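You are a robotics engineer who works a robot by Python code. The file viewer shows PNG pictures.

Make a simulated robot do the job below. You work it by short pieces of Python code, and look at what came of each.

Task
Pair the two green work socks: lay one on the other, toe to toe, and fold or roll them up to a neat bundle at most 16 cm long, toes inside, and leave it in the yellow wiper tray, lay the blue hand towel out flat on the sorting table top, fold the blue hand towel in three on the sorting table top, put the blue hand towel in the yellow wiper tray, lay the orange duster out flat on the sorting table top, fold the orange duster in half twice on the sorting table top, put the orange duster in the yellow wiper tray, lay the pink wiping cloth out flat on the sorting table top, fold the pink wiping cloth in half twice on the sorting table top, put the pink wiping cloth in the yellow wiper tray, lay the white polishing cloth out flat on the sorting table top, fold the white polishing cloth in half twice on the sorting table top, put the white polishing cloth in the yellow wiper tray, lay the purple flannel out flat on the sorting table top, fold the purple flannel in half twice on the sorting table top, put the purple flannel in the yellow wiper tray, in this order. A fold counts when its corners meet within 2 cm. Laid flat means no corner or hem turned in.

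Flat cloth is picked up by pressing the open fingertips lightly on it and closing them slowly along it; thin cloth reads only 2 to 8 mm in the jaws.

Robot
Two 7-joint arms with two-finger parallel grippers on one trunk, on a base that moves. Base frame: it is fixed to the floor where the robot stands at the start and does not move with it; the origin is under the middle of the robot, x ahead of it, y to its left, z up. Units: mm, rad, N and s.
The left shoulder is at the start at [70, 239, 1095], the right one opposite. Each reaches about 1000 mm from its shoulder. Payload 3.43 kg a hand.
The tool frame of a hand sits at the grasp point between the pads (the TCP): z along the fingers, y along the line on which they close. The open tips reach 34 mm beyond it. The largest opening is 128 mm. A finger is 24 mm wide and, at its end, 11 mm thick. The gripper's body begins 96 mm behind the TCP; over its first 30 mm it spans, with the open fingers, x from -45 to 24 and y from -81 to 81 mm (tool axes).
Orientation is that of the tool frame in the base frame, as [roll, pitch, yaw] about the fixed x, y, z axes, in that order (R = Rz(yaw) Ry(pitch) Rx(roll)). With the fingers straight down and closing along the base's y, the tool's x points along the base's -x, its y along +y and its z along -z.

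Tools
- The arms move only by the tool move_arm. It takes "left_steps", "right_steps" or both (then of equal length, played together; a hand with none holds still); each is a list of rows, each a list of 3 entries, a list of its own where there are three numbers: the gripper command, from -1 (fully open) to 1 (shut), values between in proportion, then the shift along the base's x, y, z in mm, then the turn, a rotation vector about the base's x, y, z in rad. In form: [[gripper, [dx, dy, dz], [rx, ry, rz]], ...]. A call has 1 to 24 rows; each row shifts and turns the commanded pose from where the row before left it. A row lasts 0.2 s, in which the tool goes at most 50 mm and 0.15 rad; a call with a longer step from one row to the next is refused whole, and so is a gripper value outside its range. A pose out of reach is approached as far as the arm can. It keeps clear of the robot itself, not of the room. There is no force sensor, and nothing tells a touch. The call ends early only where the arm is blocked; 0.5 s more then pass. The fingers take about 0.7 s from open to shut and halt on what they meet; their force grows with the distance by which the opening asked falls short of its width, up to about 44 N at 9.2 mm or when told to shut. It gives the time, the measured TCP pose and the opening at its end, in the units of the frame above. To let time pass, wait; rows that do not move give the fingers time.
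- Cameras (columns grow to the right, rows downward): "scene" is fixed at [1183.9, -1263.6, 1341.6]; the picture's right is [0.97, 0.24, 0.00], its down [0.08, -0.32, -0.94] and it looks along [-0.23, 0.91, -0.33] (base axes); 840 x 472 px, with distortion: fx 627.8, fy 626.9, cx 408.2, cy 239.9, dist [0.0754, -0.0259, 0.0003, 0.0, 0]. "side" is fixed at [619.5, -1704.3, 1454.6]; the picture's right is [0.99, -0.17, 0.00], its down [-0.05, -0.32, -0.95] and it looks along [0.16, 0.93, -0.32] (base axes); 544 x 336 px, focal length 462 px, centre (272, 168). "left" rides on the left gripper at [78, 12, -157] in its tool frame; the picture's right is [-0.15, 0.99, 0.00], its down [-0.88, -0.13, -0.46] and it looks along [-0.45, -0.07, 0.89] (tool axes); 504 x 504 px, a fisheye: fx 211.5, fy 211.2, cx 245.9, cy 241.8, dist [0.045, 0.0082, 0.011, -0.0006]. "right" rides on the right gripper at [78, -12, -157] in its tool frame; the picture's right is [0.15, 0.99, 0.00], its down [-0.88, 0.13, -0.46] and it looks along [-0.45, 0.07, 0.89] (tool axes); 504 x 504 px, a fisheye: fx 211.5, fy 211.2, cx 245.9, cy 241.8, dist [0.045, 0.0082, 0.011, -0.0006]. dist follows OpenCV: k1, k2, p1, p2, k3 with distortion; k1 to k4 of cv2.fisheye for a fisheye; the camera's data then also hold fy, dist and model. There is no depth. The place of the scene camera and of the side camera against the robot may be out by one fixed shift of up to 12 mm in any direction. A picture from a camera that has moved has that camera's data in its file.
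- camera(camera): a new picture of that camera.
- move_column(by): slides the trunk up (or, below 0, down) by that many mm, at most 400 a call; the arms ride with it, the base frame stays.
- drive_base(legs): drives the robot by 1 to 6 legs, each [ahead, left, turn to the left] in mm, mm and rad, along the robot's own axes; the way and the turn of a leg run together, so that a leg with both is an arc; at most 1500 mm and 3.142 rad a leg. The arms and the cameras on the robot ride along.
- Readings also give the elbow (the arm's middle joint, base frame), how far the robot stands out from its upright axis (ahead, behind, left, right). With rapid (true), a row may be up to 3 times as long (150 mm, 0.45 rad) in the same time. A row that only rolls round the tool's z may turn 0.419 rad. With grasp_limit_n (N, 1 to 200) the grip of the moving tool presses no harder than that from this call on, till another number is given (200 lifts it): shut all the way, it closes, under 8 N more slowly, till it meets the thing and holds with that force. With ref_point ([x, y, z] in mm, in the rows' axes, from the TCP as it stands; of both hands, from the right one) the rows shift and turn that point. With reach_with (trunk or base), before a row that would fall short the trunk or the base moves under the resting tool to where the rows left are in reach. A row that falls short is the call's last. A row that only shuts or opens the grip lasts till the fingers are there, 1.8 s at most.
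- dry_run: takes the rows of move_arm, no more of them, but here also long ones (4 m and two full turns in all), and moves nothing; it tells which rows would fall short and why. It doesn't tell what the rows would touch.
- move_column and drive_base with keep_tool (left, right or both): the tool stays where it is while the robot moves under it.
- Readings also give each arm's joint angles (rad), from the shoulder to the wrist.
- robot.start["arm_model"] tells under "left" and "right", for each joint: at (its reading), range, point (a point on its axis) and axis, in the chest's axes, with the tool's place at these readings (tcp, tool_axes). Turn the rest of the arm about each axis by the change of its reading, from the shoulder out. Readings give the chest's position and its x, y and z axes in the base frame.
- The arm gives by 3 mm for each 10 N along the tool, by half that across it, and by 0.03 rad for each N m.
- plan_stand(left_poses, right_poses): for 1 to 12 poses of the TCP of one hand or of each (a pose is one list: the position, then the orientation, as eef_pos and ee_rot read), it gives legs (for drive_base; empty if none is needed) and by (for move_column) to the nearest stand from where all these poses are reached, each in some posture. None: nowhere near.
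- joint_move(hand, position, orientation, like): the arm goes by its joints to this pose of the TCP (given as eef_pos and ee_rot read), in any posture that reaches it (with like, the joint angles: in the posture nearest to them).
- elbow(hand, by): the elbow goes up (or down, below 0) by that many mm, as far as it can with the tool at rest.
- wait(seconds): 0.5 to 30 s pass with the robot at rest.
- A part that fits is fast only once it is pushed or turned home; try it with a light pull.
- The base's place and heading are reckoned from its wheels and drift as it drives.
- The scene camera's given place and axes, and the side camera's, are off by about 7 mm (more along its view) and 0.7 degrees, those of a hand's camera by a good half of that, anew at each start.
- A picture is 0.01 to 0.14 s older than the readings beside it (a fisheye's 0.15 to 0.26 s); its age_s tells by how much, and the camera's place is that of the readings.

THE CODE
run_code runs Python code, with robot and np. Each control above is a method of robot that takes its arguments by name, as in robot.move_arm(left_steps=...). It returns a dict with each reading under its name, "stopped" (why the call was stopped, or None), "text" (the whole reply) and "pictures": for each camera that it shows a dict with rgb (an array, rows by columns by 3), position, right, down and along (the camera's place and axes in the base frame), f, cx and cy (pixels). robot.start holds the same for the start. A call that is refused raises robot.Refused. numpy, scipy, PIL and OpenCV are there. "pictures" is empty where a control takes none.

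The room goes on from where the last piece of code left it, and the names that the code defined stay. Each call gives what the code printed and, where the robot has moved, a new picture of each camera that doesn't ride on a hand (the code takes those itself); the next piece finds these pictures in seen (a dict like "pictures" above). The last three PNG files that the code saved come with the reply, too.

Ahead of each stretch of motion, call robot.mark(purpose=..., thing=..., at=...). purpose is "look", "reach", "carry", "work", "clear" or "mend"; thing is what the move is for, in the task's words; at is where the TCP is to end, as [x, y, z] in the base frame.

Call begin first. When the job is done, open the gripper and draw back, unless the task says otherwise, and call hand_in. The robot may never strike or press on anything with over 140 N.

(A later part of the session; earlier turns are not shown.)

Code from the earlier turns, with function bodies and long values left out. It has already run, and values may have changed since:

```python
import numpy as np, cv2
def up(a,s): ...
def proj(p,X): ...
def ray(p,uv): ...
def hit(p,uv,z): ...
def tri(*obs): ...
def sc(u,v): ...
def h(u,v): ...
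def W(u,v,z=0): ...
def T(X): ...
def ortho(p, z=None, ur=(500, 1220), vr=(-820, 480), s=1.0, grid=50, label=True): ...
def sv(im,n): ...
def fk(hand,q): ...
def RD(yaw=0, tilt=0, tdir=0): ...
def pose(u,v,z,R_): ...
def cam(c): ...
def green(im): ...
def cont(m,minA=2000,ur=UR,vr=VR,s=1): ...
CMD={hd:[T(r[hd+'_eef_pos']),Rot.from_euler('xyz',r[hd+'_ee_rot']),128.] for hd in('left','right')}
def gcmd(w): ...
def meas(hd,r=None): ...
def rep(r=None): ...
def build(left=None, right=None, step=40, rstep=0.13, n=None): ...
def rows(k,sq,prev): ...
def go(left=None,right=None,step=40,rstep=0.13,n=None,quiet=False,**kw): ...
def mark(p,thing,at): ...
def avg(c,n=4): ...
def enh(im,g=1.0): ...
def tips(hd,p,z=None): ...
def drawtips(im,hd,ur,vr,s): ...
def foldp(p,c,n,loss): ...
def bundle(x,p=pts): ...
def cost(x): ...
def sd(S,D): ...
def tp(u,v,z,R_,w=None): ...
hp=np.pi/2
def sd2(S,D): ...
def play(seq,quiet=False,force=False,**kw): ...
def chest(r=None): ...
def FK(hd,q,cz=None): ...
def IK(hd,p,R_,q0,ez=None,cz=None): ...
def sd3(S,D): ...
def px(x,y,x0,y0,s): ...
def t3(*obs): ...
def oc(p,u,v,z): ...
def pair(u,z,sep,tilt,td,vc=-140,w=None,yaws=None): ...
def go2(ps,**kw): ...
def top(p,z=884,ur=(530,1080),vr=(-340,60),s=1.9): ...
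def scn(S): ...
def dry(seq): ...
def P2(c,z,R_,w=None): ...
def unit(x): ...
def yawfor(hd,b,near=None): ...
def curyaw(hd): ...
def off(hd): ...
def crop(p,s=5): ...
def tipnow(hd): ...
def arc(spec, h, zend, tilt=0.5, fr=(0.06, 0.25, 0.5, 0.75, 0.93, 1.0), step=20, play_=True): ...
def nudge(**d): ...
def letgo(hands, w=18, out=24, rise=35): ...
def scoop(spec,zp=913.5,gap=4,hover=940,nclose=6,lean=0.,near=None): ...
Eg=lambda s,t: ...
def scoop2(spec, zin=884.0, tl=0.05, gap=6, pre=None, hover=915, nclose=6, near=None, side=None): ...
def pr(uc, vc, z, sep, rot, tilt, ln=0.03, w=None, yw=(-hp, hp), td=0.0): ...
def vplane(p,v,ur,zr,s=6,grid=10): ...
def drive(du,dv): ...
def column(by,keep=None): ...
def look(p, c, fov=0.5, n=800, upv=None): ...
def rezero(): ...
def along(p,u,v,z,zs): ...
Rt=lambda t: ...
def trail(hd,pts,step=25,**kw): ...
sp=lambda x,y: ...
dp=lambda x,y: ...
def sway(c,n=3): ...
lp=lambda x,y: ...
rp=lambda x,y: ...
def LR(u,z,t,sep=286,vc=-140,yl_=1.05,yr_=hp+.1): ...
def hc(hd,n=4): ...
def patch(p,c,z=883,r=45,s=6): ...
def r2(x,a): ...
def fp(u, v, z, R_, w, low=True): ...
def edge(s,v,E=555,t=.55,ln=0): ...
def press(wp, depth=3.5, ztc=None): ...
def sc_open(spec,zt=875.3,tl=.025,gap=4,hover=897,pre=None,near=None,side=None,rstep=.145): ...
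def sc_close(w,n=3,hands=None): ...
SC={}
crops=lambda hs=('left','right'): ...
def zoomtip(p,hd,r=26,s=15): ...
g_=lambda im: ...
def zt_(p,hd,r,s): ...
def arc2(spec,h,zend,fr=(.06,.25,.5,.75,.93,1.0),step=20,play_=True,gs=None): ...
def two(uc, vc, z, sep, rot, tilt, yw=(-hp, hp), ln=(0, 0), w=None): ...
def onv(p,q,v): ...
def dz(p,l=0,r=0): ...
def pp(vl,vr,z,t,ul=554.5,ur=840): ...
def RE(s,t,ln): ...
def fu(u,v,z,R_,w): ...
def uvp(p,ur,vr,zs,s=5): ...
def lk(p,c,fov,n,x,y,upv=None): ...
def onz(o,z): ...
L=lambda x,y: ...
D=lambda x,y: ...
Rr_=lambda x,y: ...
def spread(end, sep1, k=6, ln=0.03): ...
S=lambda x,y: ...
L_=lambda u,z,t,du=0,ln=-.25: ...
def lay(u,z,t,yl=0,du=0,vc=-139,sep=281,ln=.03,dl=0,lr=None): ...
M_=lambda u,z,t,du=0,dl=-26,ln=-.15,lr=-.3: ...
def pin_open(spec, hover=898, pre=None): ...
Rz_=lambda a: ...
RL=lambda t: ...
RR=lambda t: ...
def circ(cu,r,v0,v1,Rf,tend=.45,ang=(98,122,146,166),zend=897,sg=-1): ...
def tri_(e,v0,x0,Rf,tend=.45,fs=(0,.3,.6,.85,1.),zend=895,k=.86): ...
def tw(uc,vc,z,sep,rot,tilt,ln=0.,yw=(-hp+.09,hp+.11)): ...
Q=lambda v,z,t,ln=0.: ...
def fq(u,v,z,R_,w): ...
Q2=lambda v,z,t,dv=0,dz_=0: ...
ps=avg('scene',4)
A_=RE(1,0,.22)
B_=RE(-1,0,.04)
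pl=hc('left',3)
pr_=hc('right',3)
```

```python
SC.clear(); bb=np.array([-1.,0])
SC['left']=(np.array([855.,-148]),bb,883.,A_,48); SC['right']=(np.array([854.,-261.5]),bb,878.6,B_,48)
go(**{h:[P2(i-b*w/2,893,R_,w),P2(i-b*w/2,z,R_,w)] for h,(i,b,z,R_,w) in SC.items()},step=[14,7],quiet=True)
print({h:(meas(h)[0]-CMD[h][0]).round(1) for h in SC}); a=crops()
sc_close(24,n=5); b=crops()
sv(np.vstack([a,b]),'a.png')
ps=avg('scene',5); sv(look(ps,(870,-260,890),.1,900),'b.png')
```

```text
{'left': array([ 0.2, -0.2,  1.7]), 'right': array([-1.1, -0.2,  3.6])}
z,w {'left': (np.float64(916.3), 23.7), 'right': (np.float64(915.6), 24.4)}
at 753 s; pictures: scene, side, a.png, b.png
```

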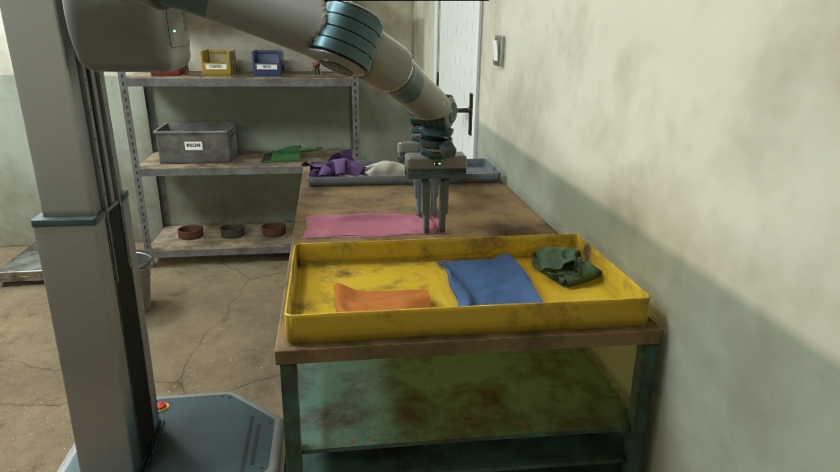

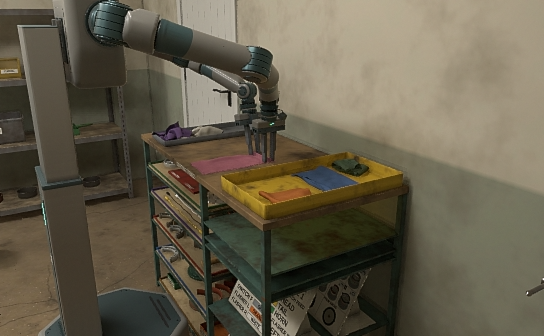

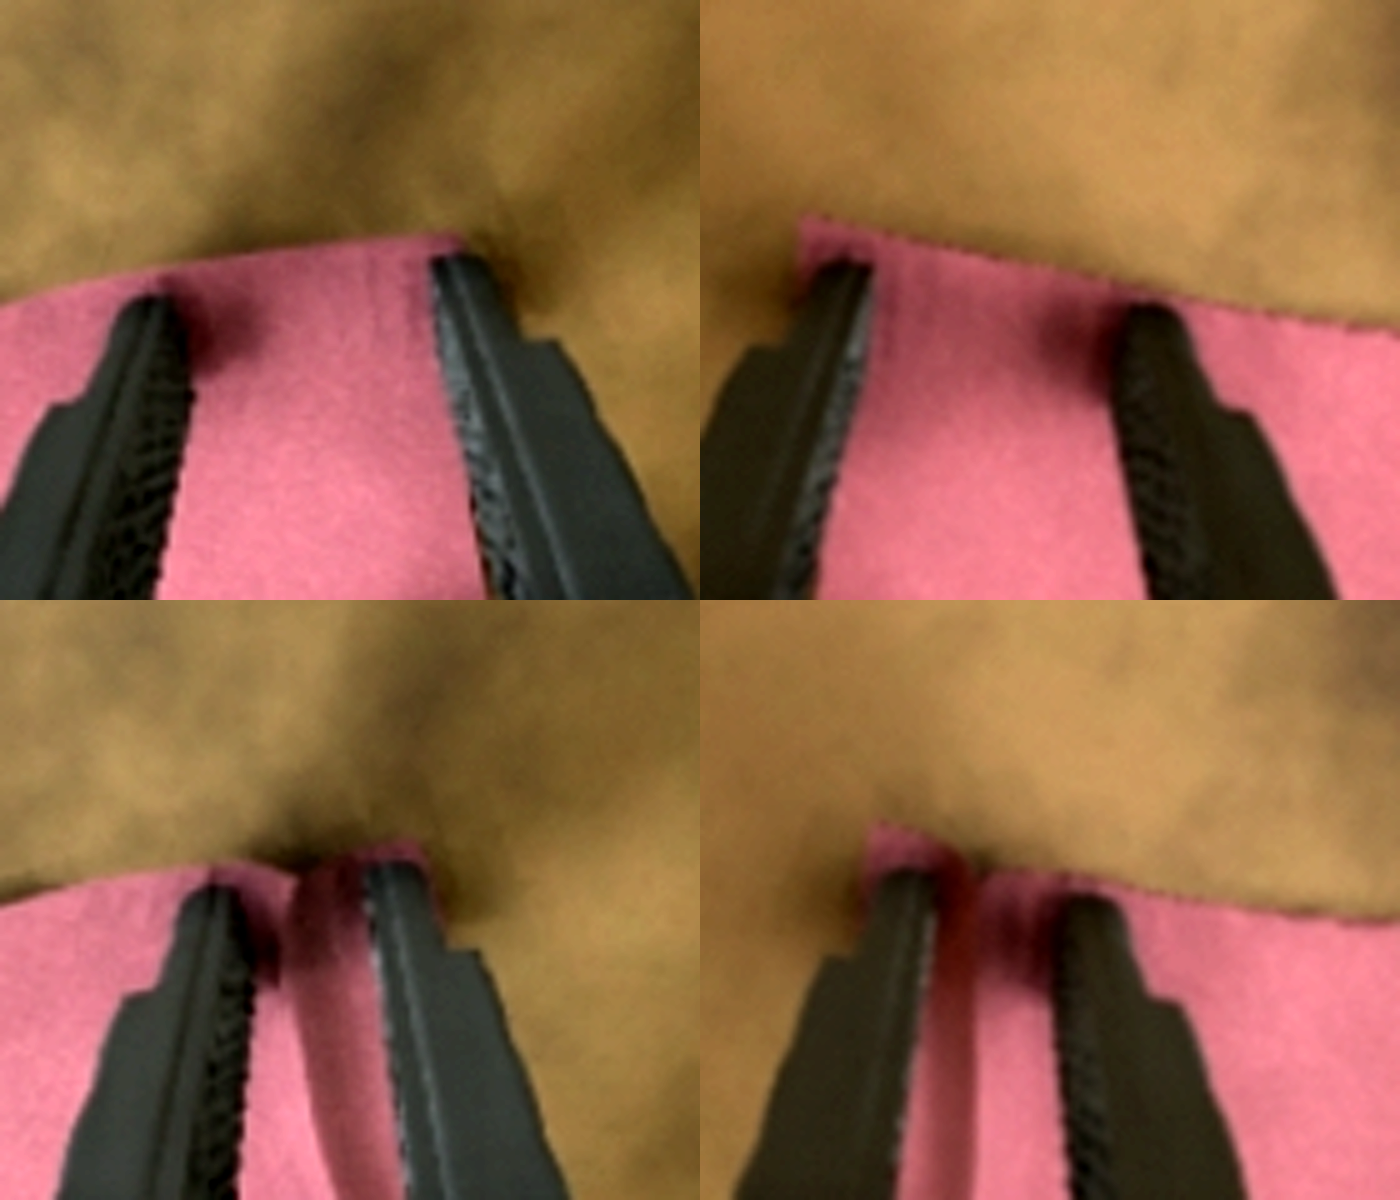

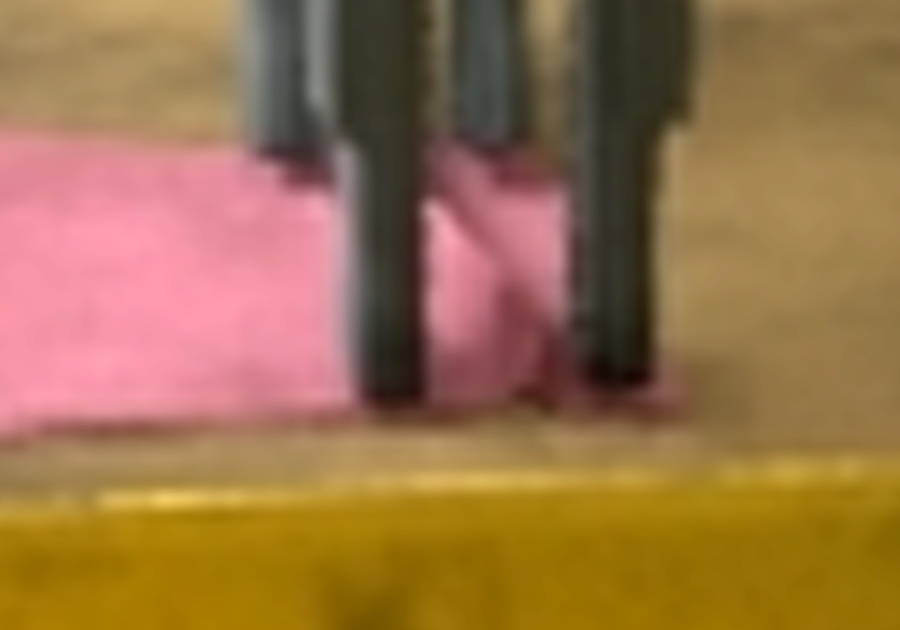

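```python
sc_close(10,n=3)
for hd in SC: i,b,z,R_,w=SC[hd]; SC[hd]=(i-b*1.,b,z+1.5,R_,w)
sc_close(0,n=3)
pl=hc('left',3); pr_=hc('right',3); ps=avg('scene',5)
sv(crops(),'a.png'); sv(np.hstack([top(pl,885,(540,900),(-260,-80),2.6),top(pr_,885,(540,900),(-320,-140),2.6)]),'b.png'); rep()
sv(np.vstack([vplane(ps,-270,(540,900),(870,925),3.5)]),'c.png')
```

```text
z,w {'left': (np.float64(917.4), 10.4), 'right': (np.float64(917.2), 9.5)}
z,w {'left': (np.float64(918.3), 2.5), 'right': (np.float64(916.1), 2.1)}
left [ 857.1 -141.5  918.3] err [ 0.1 -0.9  0.6] rot 0.006 w 2.5 q [1.26, 0.23, -1.84, 1.24, 1.49, -0.96, -0.53]
right [ 856.3 -262.9  916.1] err [ 0.3 -0.1  2. ] rot 0.011 w 2.1 q [1.28, 0.4, -1.86, 1.35, 1.4, -1.08, -0.55]
t 755.1 stopped None chest z 1429.2
at 755 s; pictures: scene, side, a.png, b.png, c.png
```

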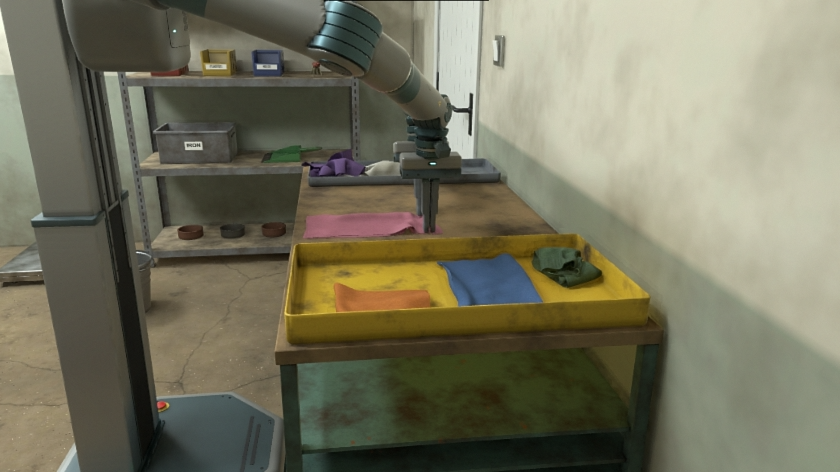

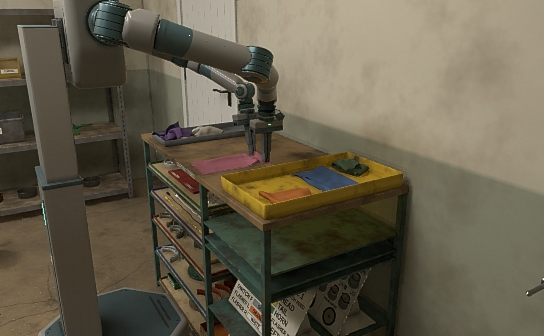

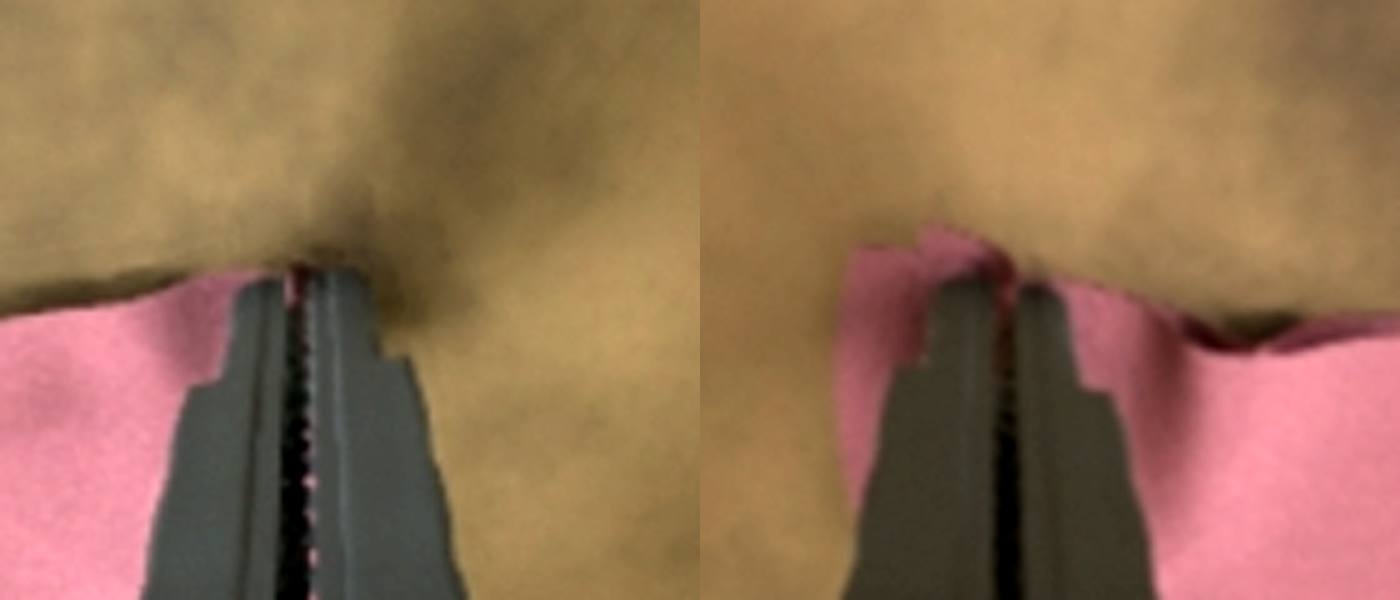

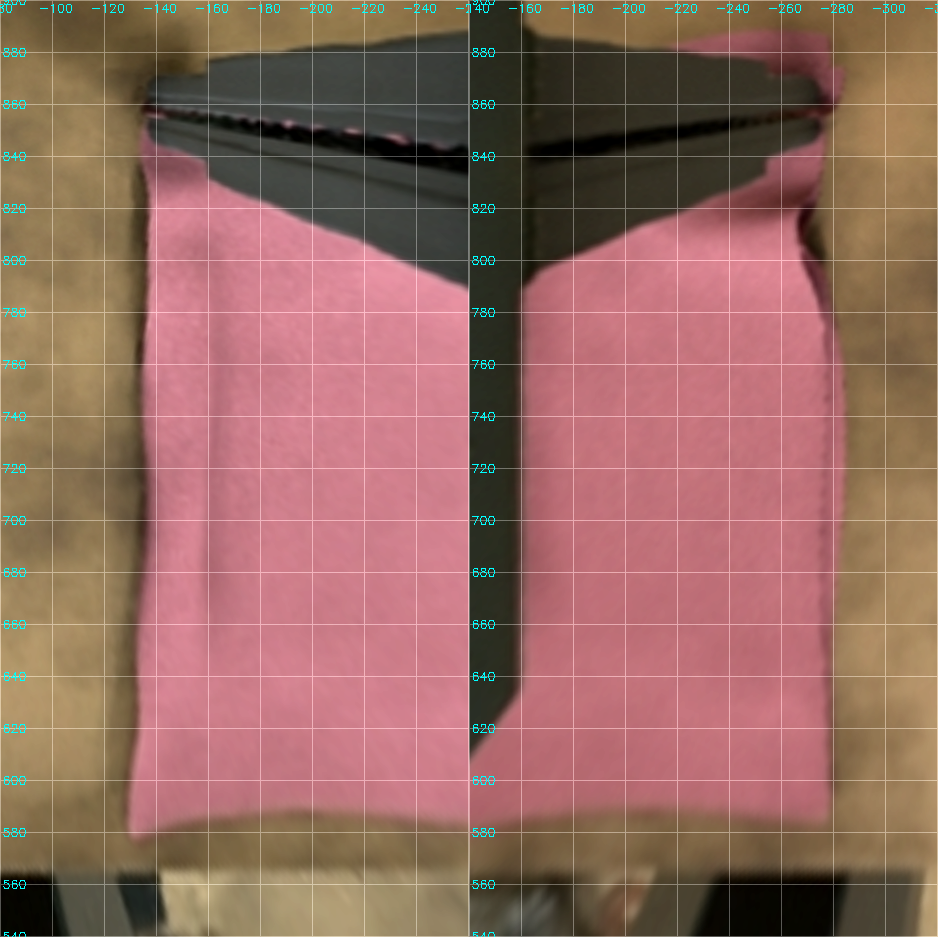

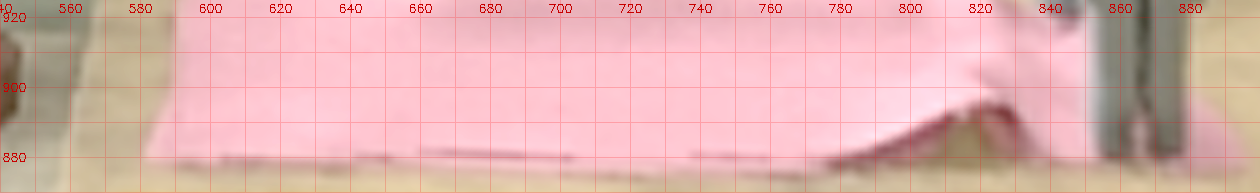

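```python
mark('work','pink wiping cloth second fold',(620,-200,927))
go(left=[tp(845,-148,900,A_),tp(828,-147.5,918,A_)],right=[tp(845,-261.5,898,B_),tp(828,-261,916,B_)],step=10,quiet=True)
ps=avg('scene',6); pr_=hc('right',3)
sv(look(ps,(830,-260,900),.13,900),'a.png'); sv(crops(),'b.png'); print(meas('left')[2],meas('right')[2])
```

```text
2.5 2.1
at 757 s; pictures: scene, side, a.png, b.png
```

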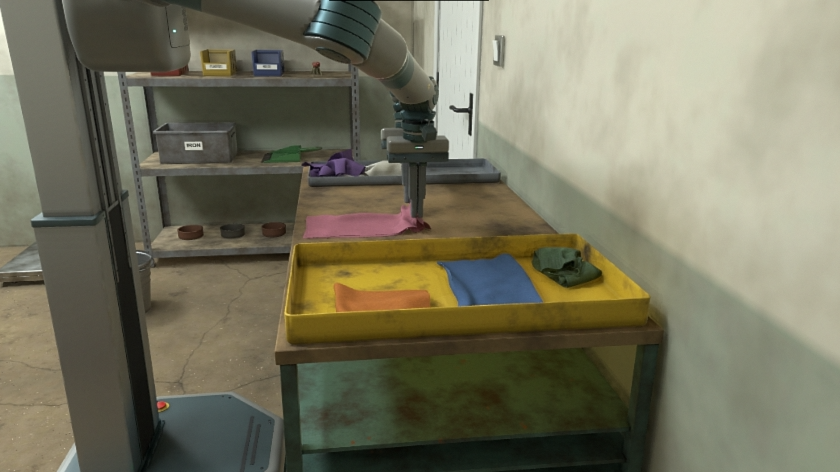

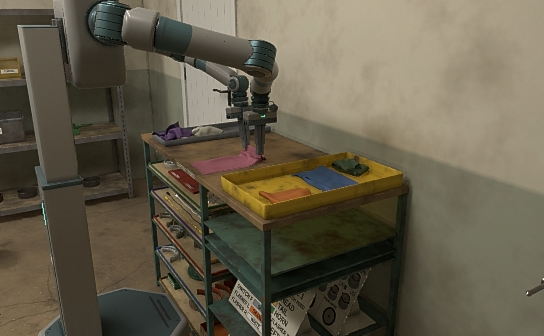

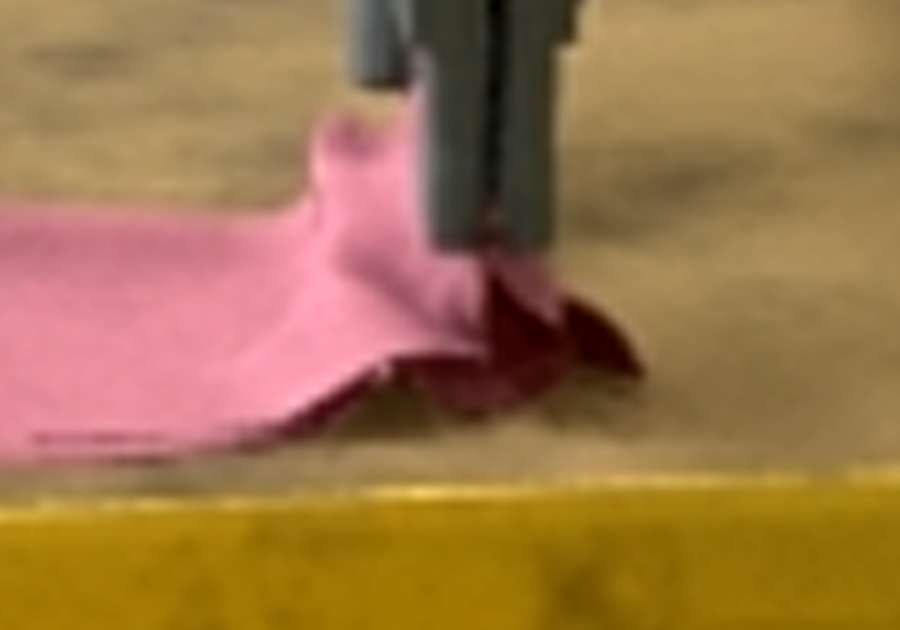

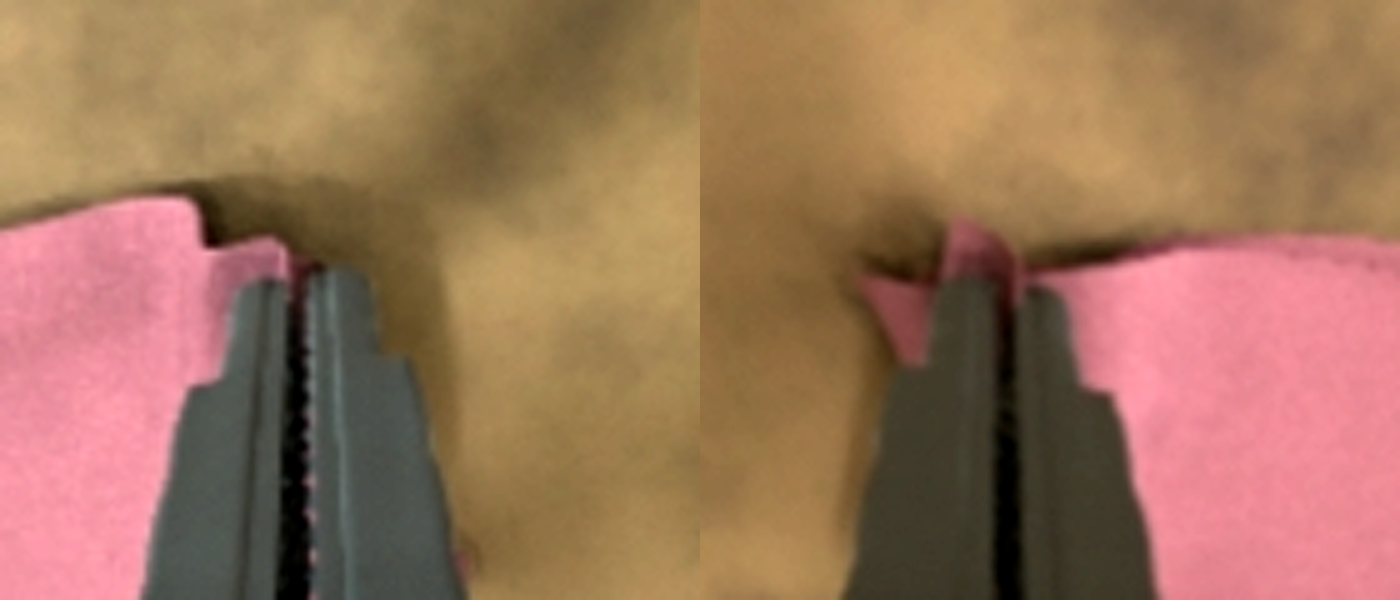

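```python
go(left=[tp(790,-146.5,962,A_)],right=[tp(790,-260,960,B_)],step=16,quiet=True)
ps=avg('scene',6); pd_=avg('side',6)
sv(np.hstack([look(ps,(790,-260,920),.15,700),look(pd_,(790,-260,920),.15,700)]),'a.png'); sv(crops(),'b.png'); print(meas('left')[2],meas('right')[2])
```

```text
2.5 2.1
at 758 s; pictures: scene, side, a.png, b.png
```

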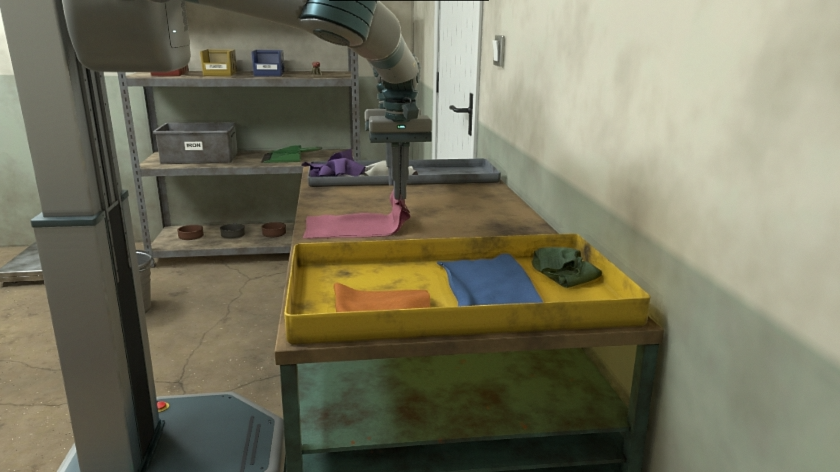

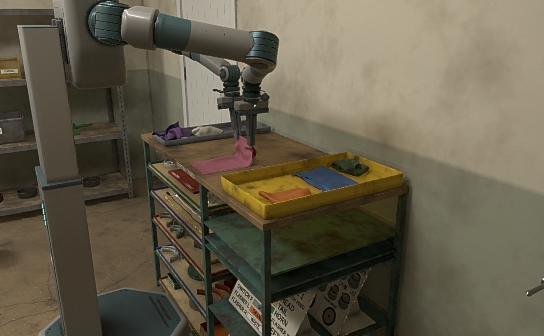

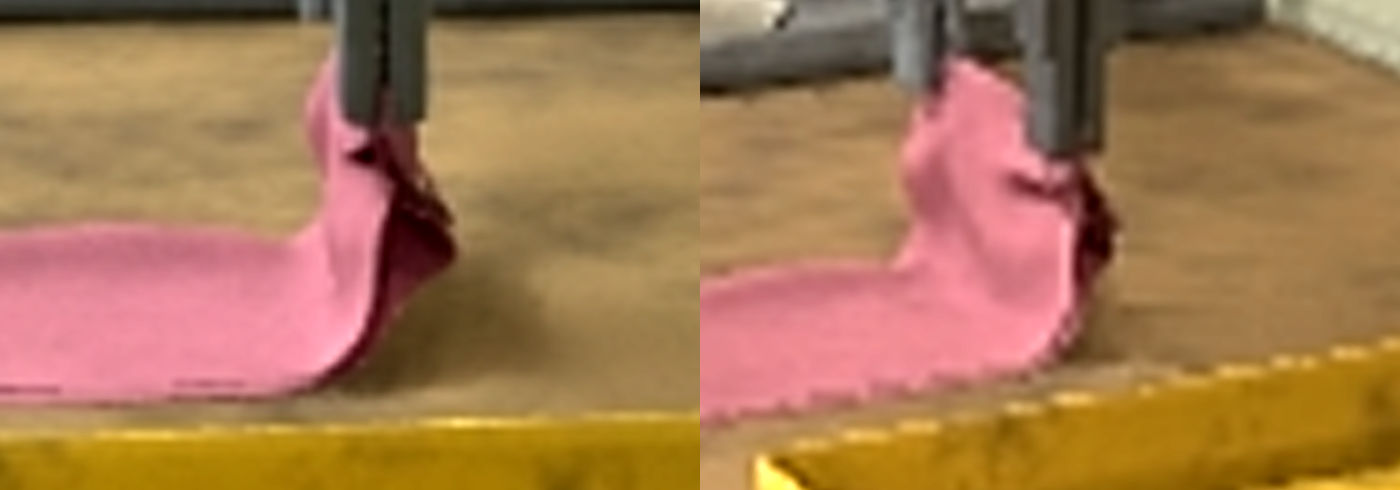

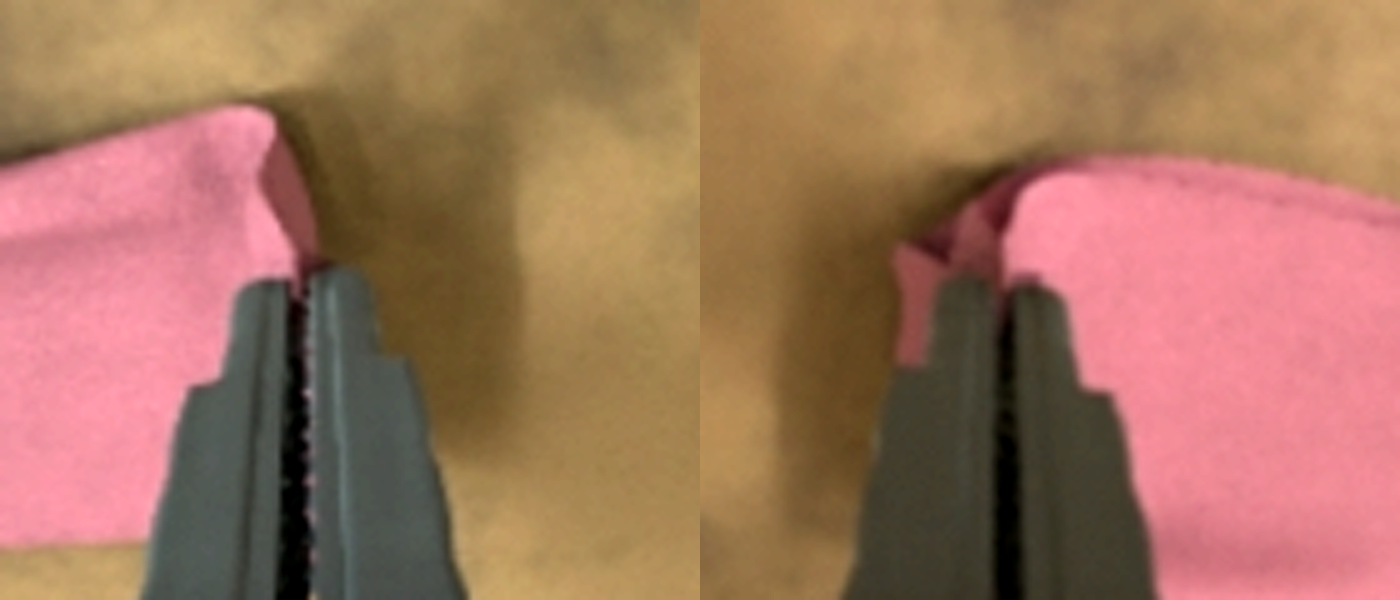

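```python
FL=lambda t:RE(1,t,.22); FR=lambda t:RE(-1,t,.04)
go(left=[tp(762,-146,984,A_)]+tri_((626,-141),-145,738,FL,zend=897),right=[tp(762,-259.5,982,B_)]+tri_((622,-254),-258,736,FR,zend=896),step=[16,16,16,16,14,10],quiet=True)
pl=hc('left',3); pr_=hc('right',3); ps=avg('scene',6)
sv(look(ps,(660,-230,900),.17,900),'a.png'); sv(np.hstack([top(pl,888,(540,780),(-250,-90),3.6),top(pr_,888,(540,780),(-320,-160),3.6)]),'b.png'); rep()
```

```text
left [ 611.3 -135.3  925.6] err [ 0.1 -1.  -1.3] rot 0.006 w 2.5 q [1.09, 0.33, -2.07, 2.19, 0.3, -1.43, 0.63]
right [ 607.6 -255.3  928.6] err [ 0.4 -0.1  2. ] rot 0.008 w 2.1 q [1.09, 0.53, -2.09, 2.31, 0.3, -1.52, 0.48]
t 762.5 stopped None chest z 1428.2
at 763 s; pictures: scene, side, a.png, b.png
```

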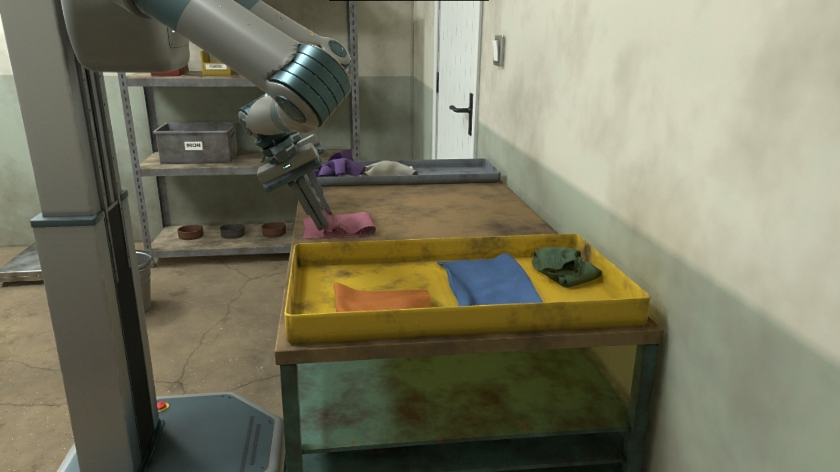

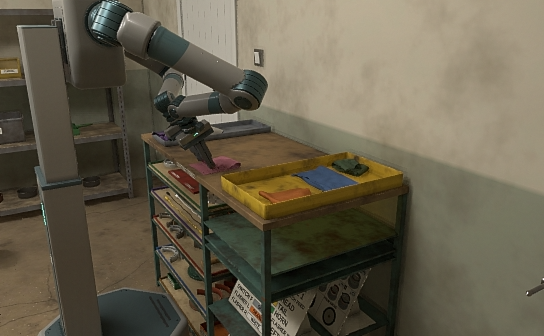

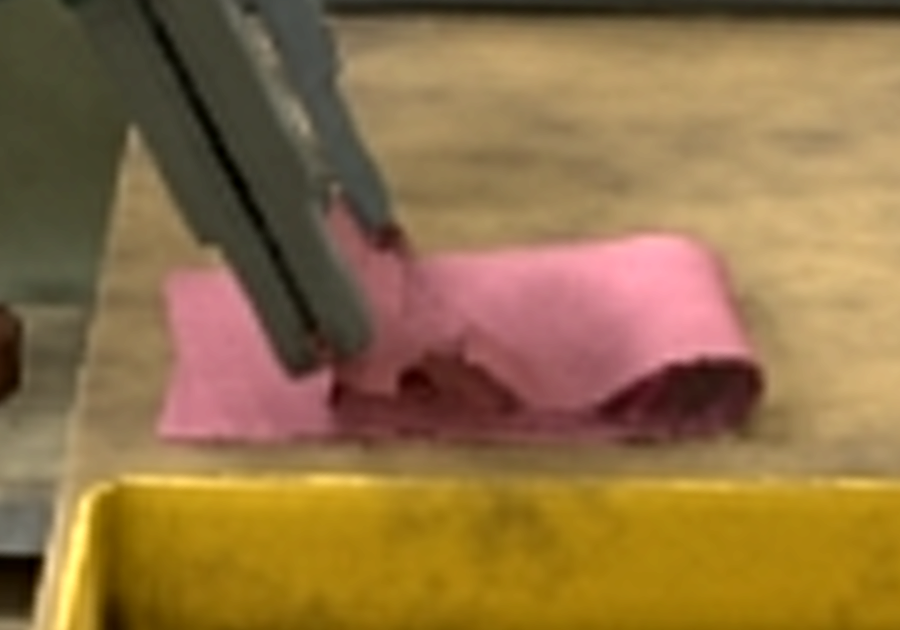

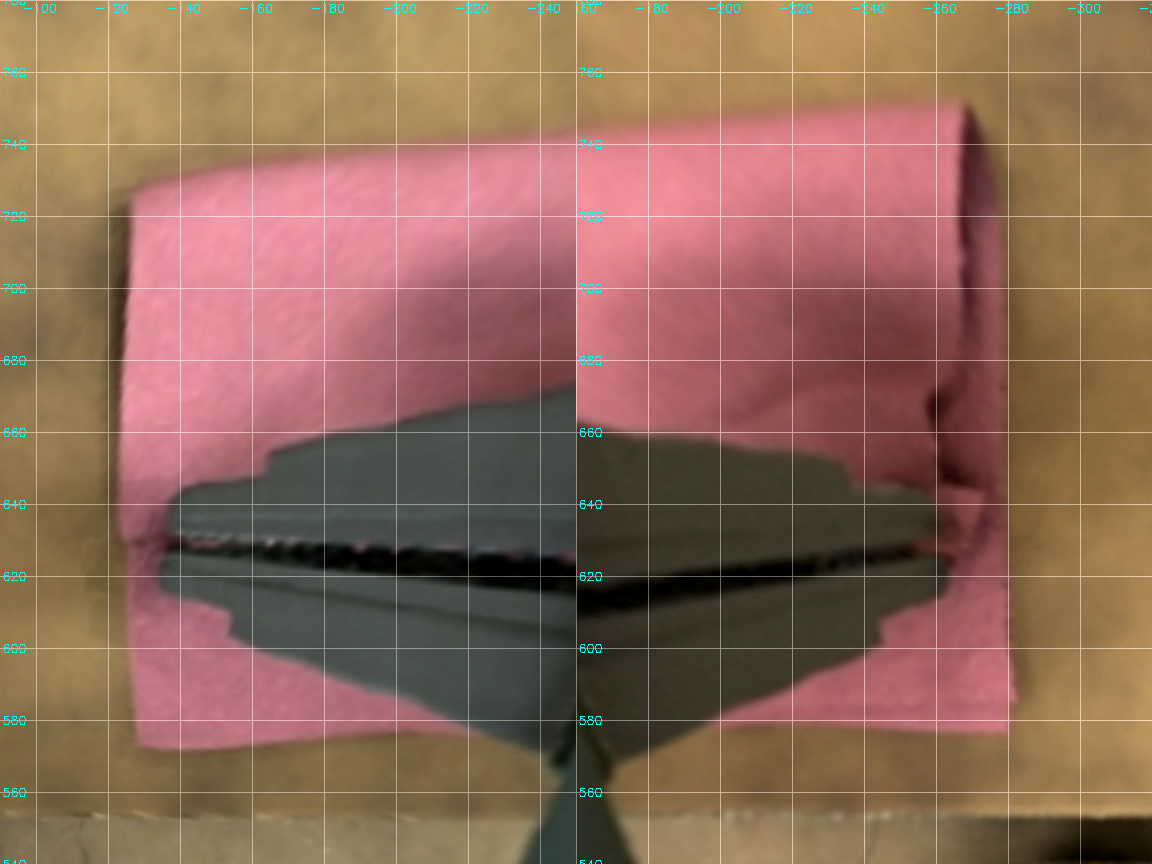

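```python
mark('clear','pink wiping cloth',(550,-200,955))
go(left=[fp(631,-144,897,FL(.45),0),fp(630,-144,895,FL(.45),18),fp(595,-143,895,FL(.42),18),fp(566,-142,902,FL(.38),22),fp(566,-140,926,FL(.35),26)],
   right=[fp(622,-260,895,FR(.45),0),fp(620,-261,892,FR(.45),18),fp(585,-262,891.5,FR(.42),18),fp(556,-263,897,FR(.38),22),fp(560,-263,922,FR(.35),26)],step=[8,10,10,14,20],n=[1,2,0,0,0],quiet=True)
pl=hc('left',3); pr_=hc('right',3); ps=avg('scene',6)
sv(look(ps,(660,-230,900),.17,900),'a.png'); sv(np.hstack([top(pl,888,(530,780),(-250,-90),3.6),top(pr_,888,(530,780),(-320,-160),3.6)]),'b.png')
```

```text
at 766 s; pictures: scene, side, a.png, b.png
```

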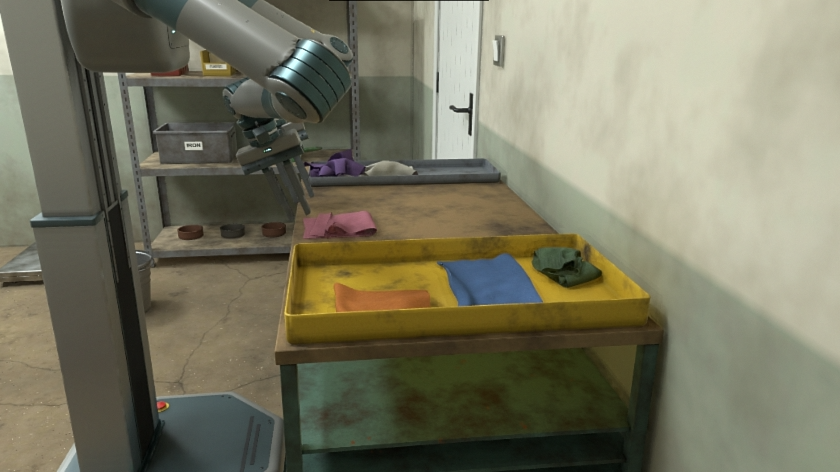

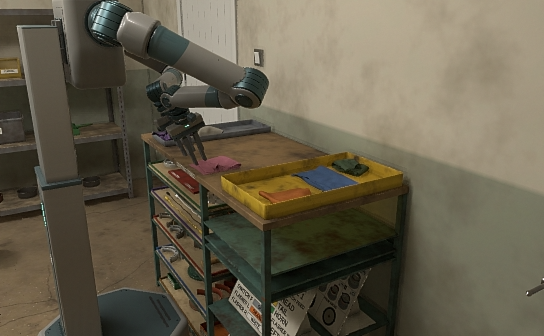

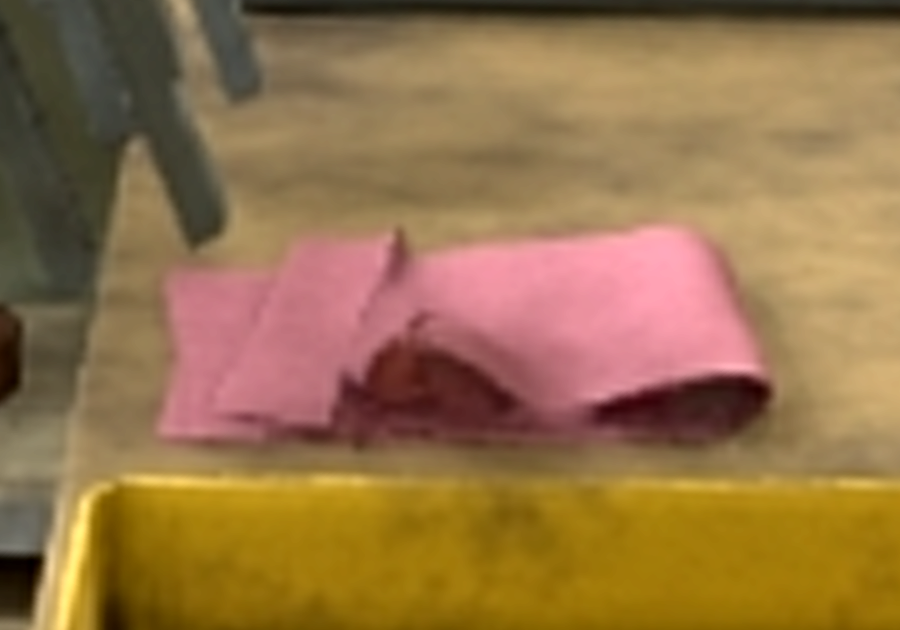

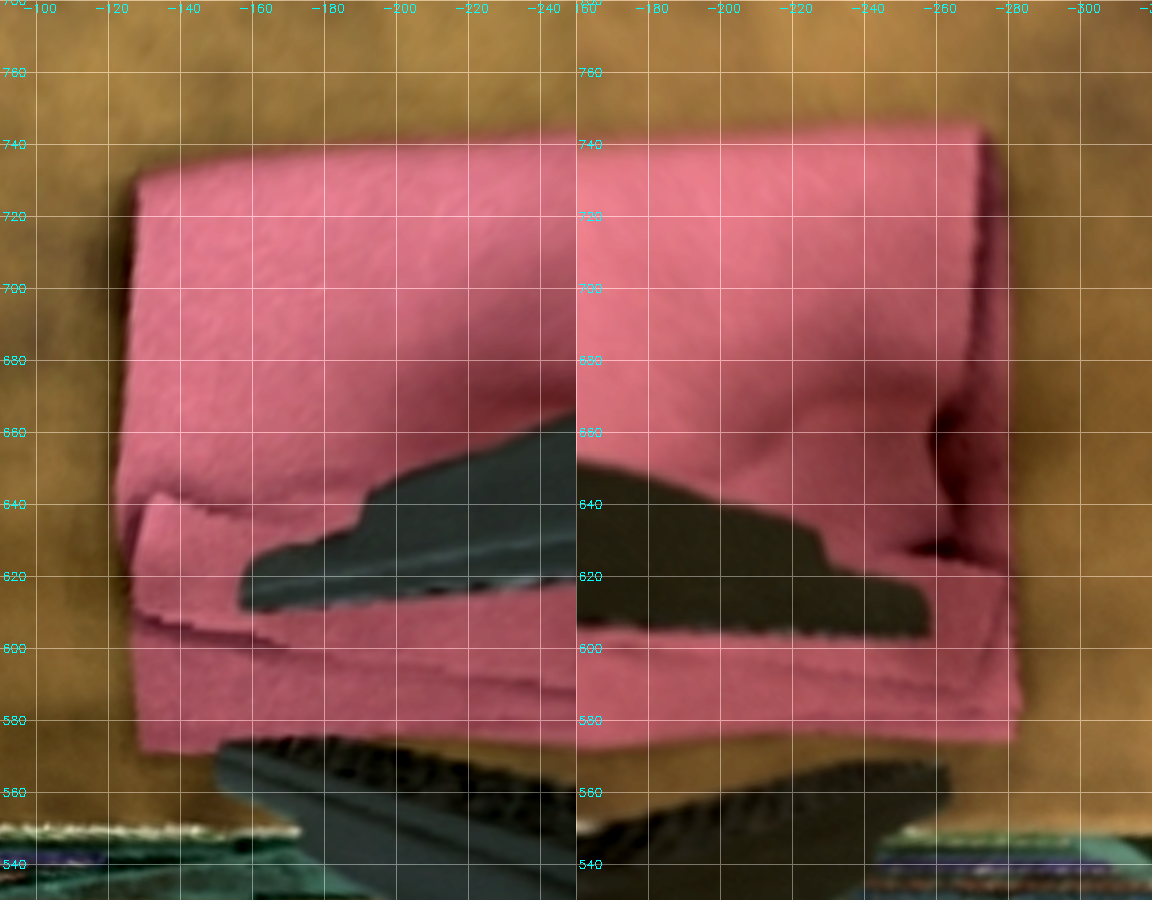

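```python
mark('work','pink wiping cloth turned-back end',(555,-200,928))
go(left=[tp(640,-146,924,FL(.1),0),tp(664,-146,908,FL(0),0),tp(662,-146,894.5,FL(0),0),tp(590,-146,894.5,FL(0)),tp(556,-146,896,FL(0)),tp(556,-144,922,FL(0),24)],
   right=[tp(650,-260,924,FR(.1),0),tp(686,-260,908,FR(0),0),tp(684,-260,890.5,FR(0),0),tp(592,-261,890,FR(0)),tp(556,-262,891,FR(0)),tp(556,-262,920,FR(0),24)],step=[34,22,9,14,14,20],quiet=True)
pl=hc('left',3); pr_=hc('right',3); ps=avg('scene',6)
sv(look(ps,(660,-230,900),.17,900),'a.png'); sv(np.hstack([top(pl,888,(530,780),(-250,-90),3.6),top(pr_,888,(530,780),(-320,-160),3.6)]),'b.png')
```

```text
at 771 s; pictures: scene, side, a.png, b.png
```

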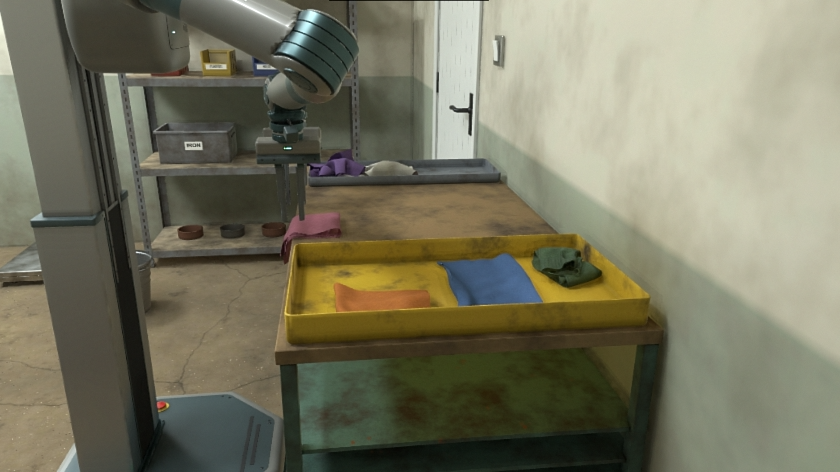

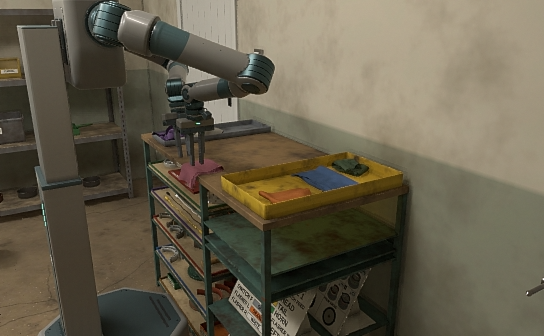

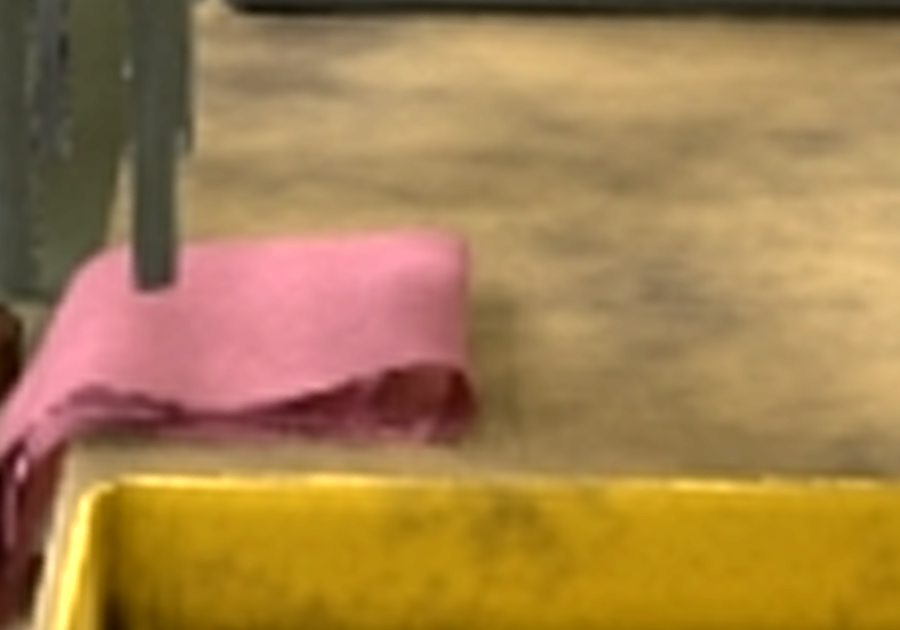

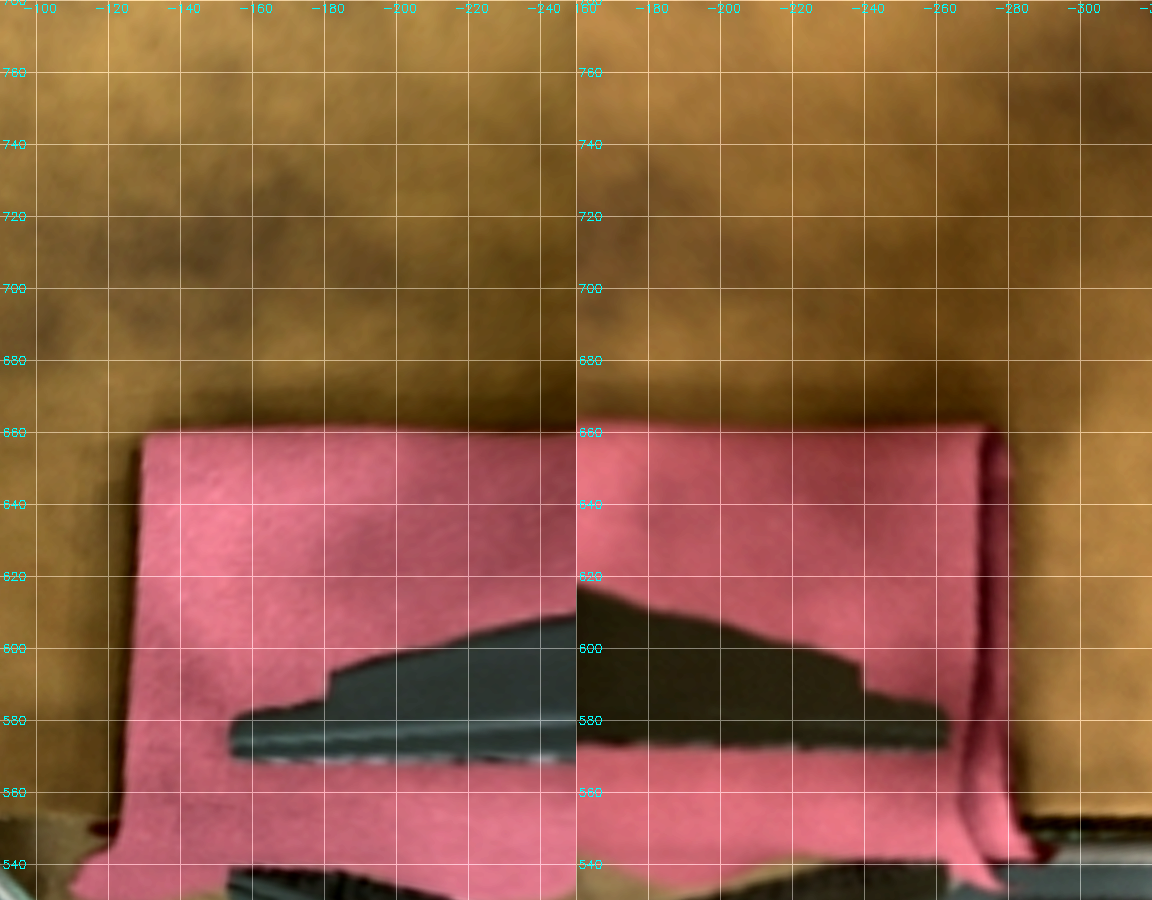

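```python
ps=avg('scene',8); pd_=avg('side',8)
sv(np.hstack([look(ps,(570,-230,865),.15,700),look(pd_,(560,-210,865),.13,700)]),'a.png')
sv(np.hstack([look(pl,(540,-150,860),.7,700),look(pr_,(540,-260,860),.7,700)]),'b.png')
```

```text
at 771 s; pictures: a.png, b.png
```

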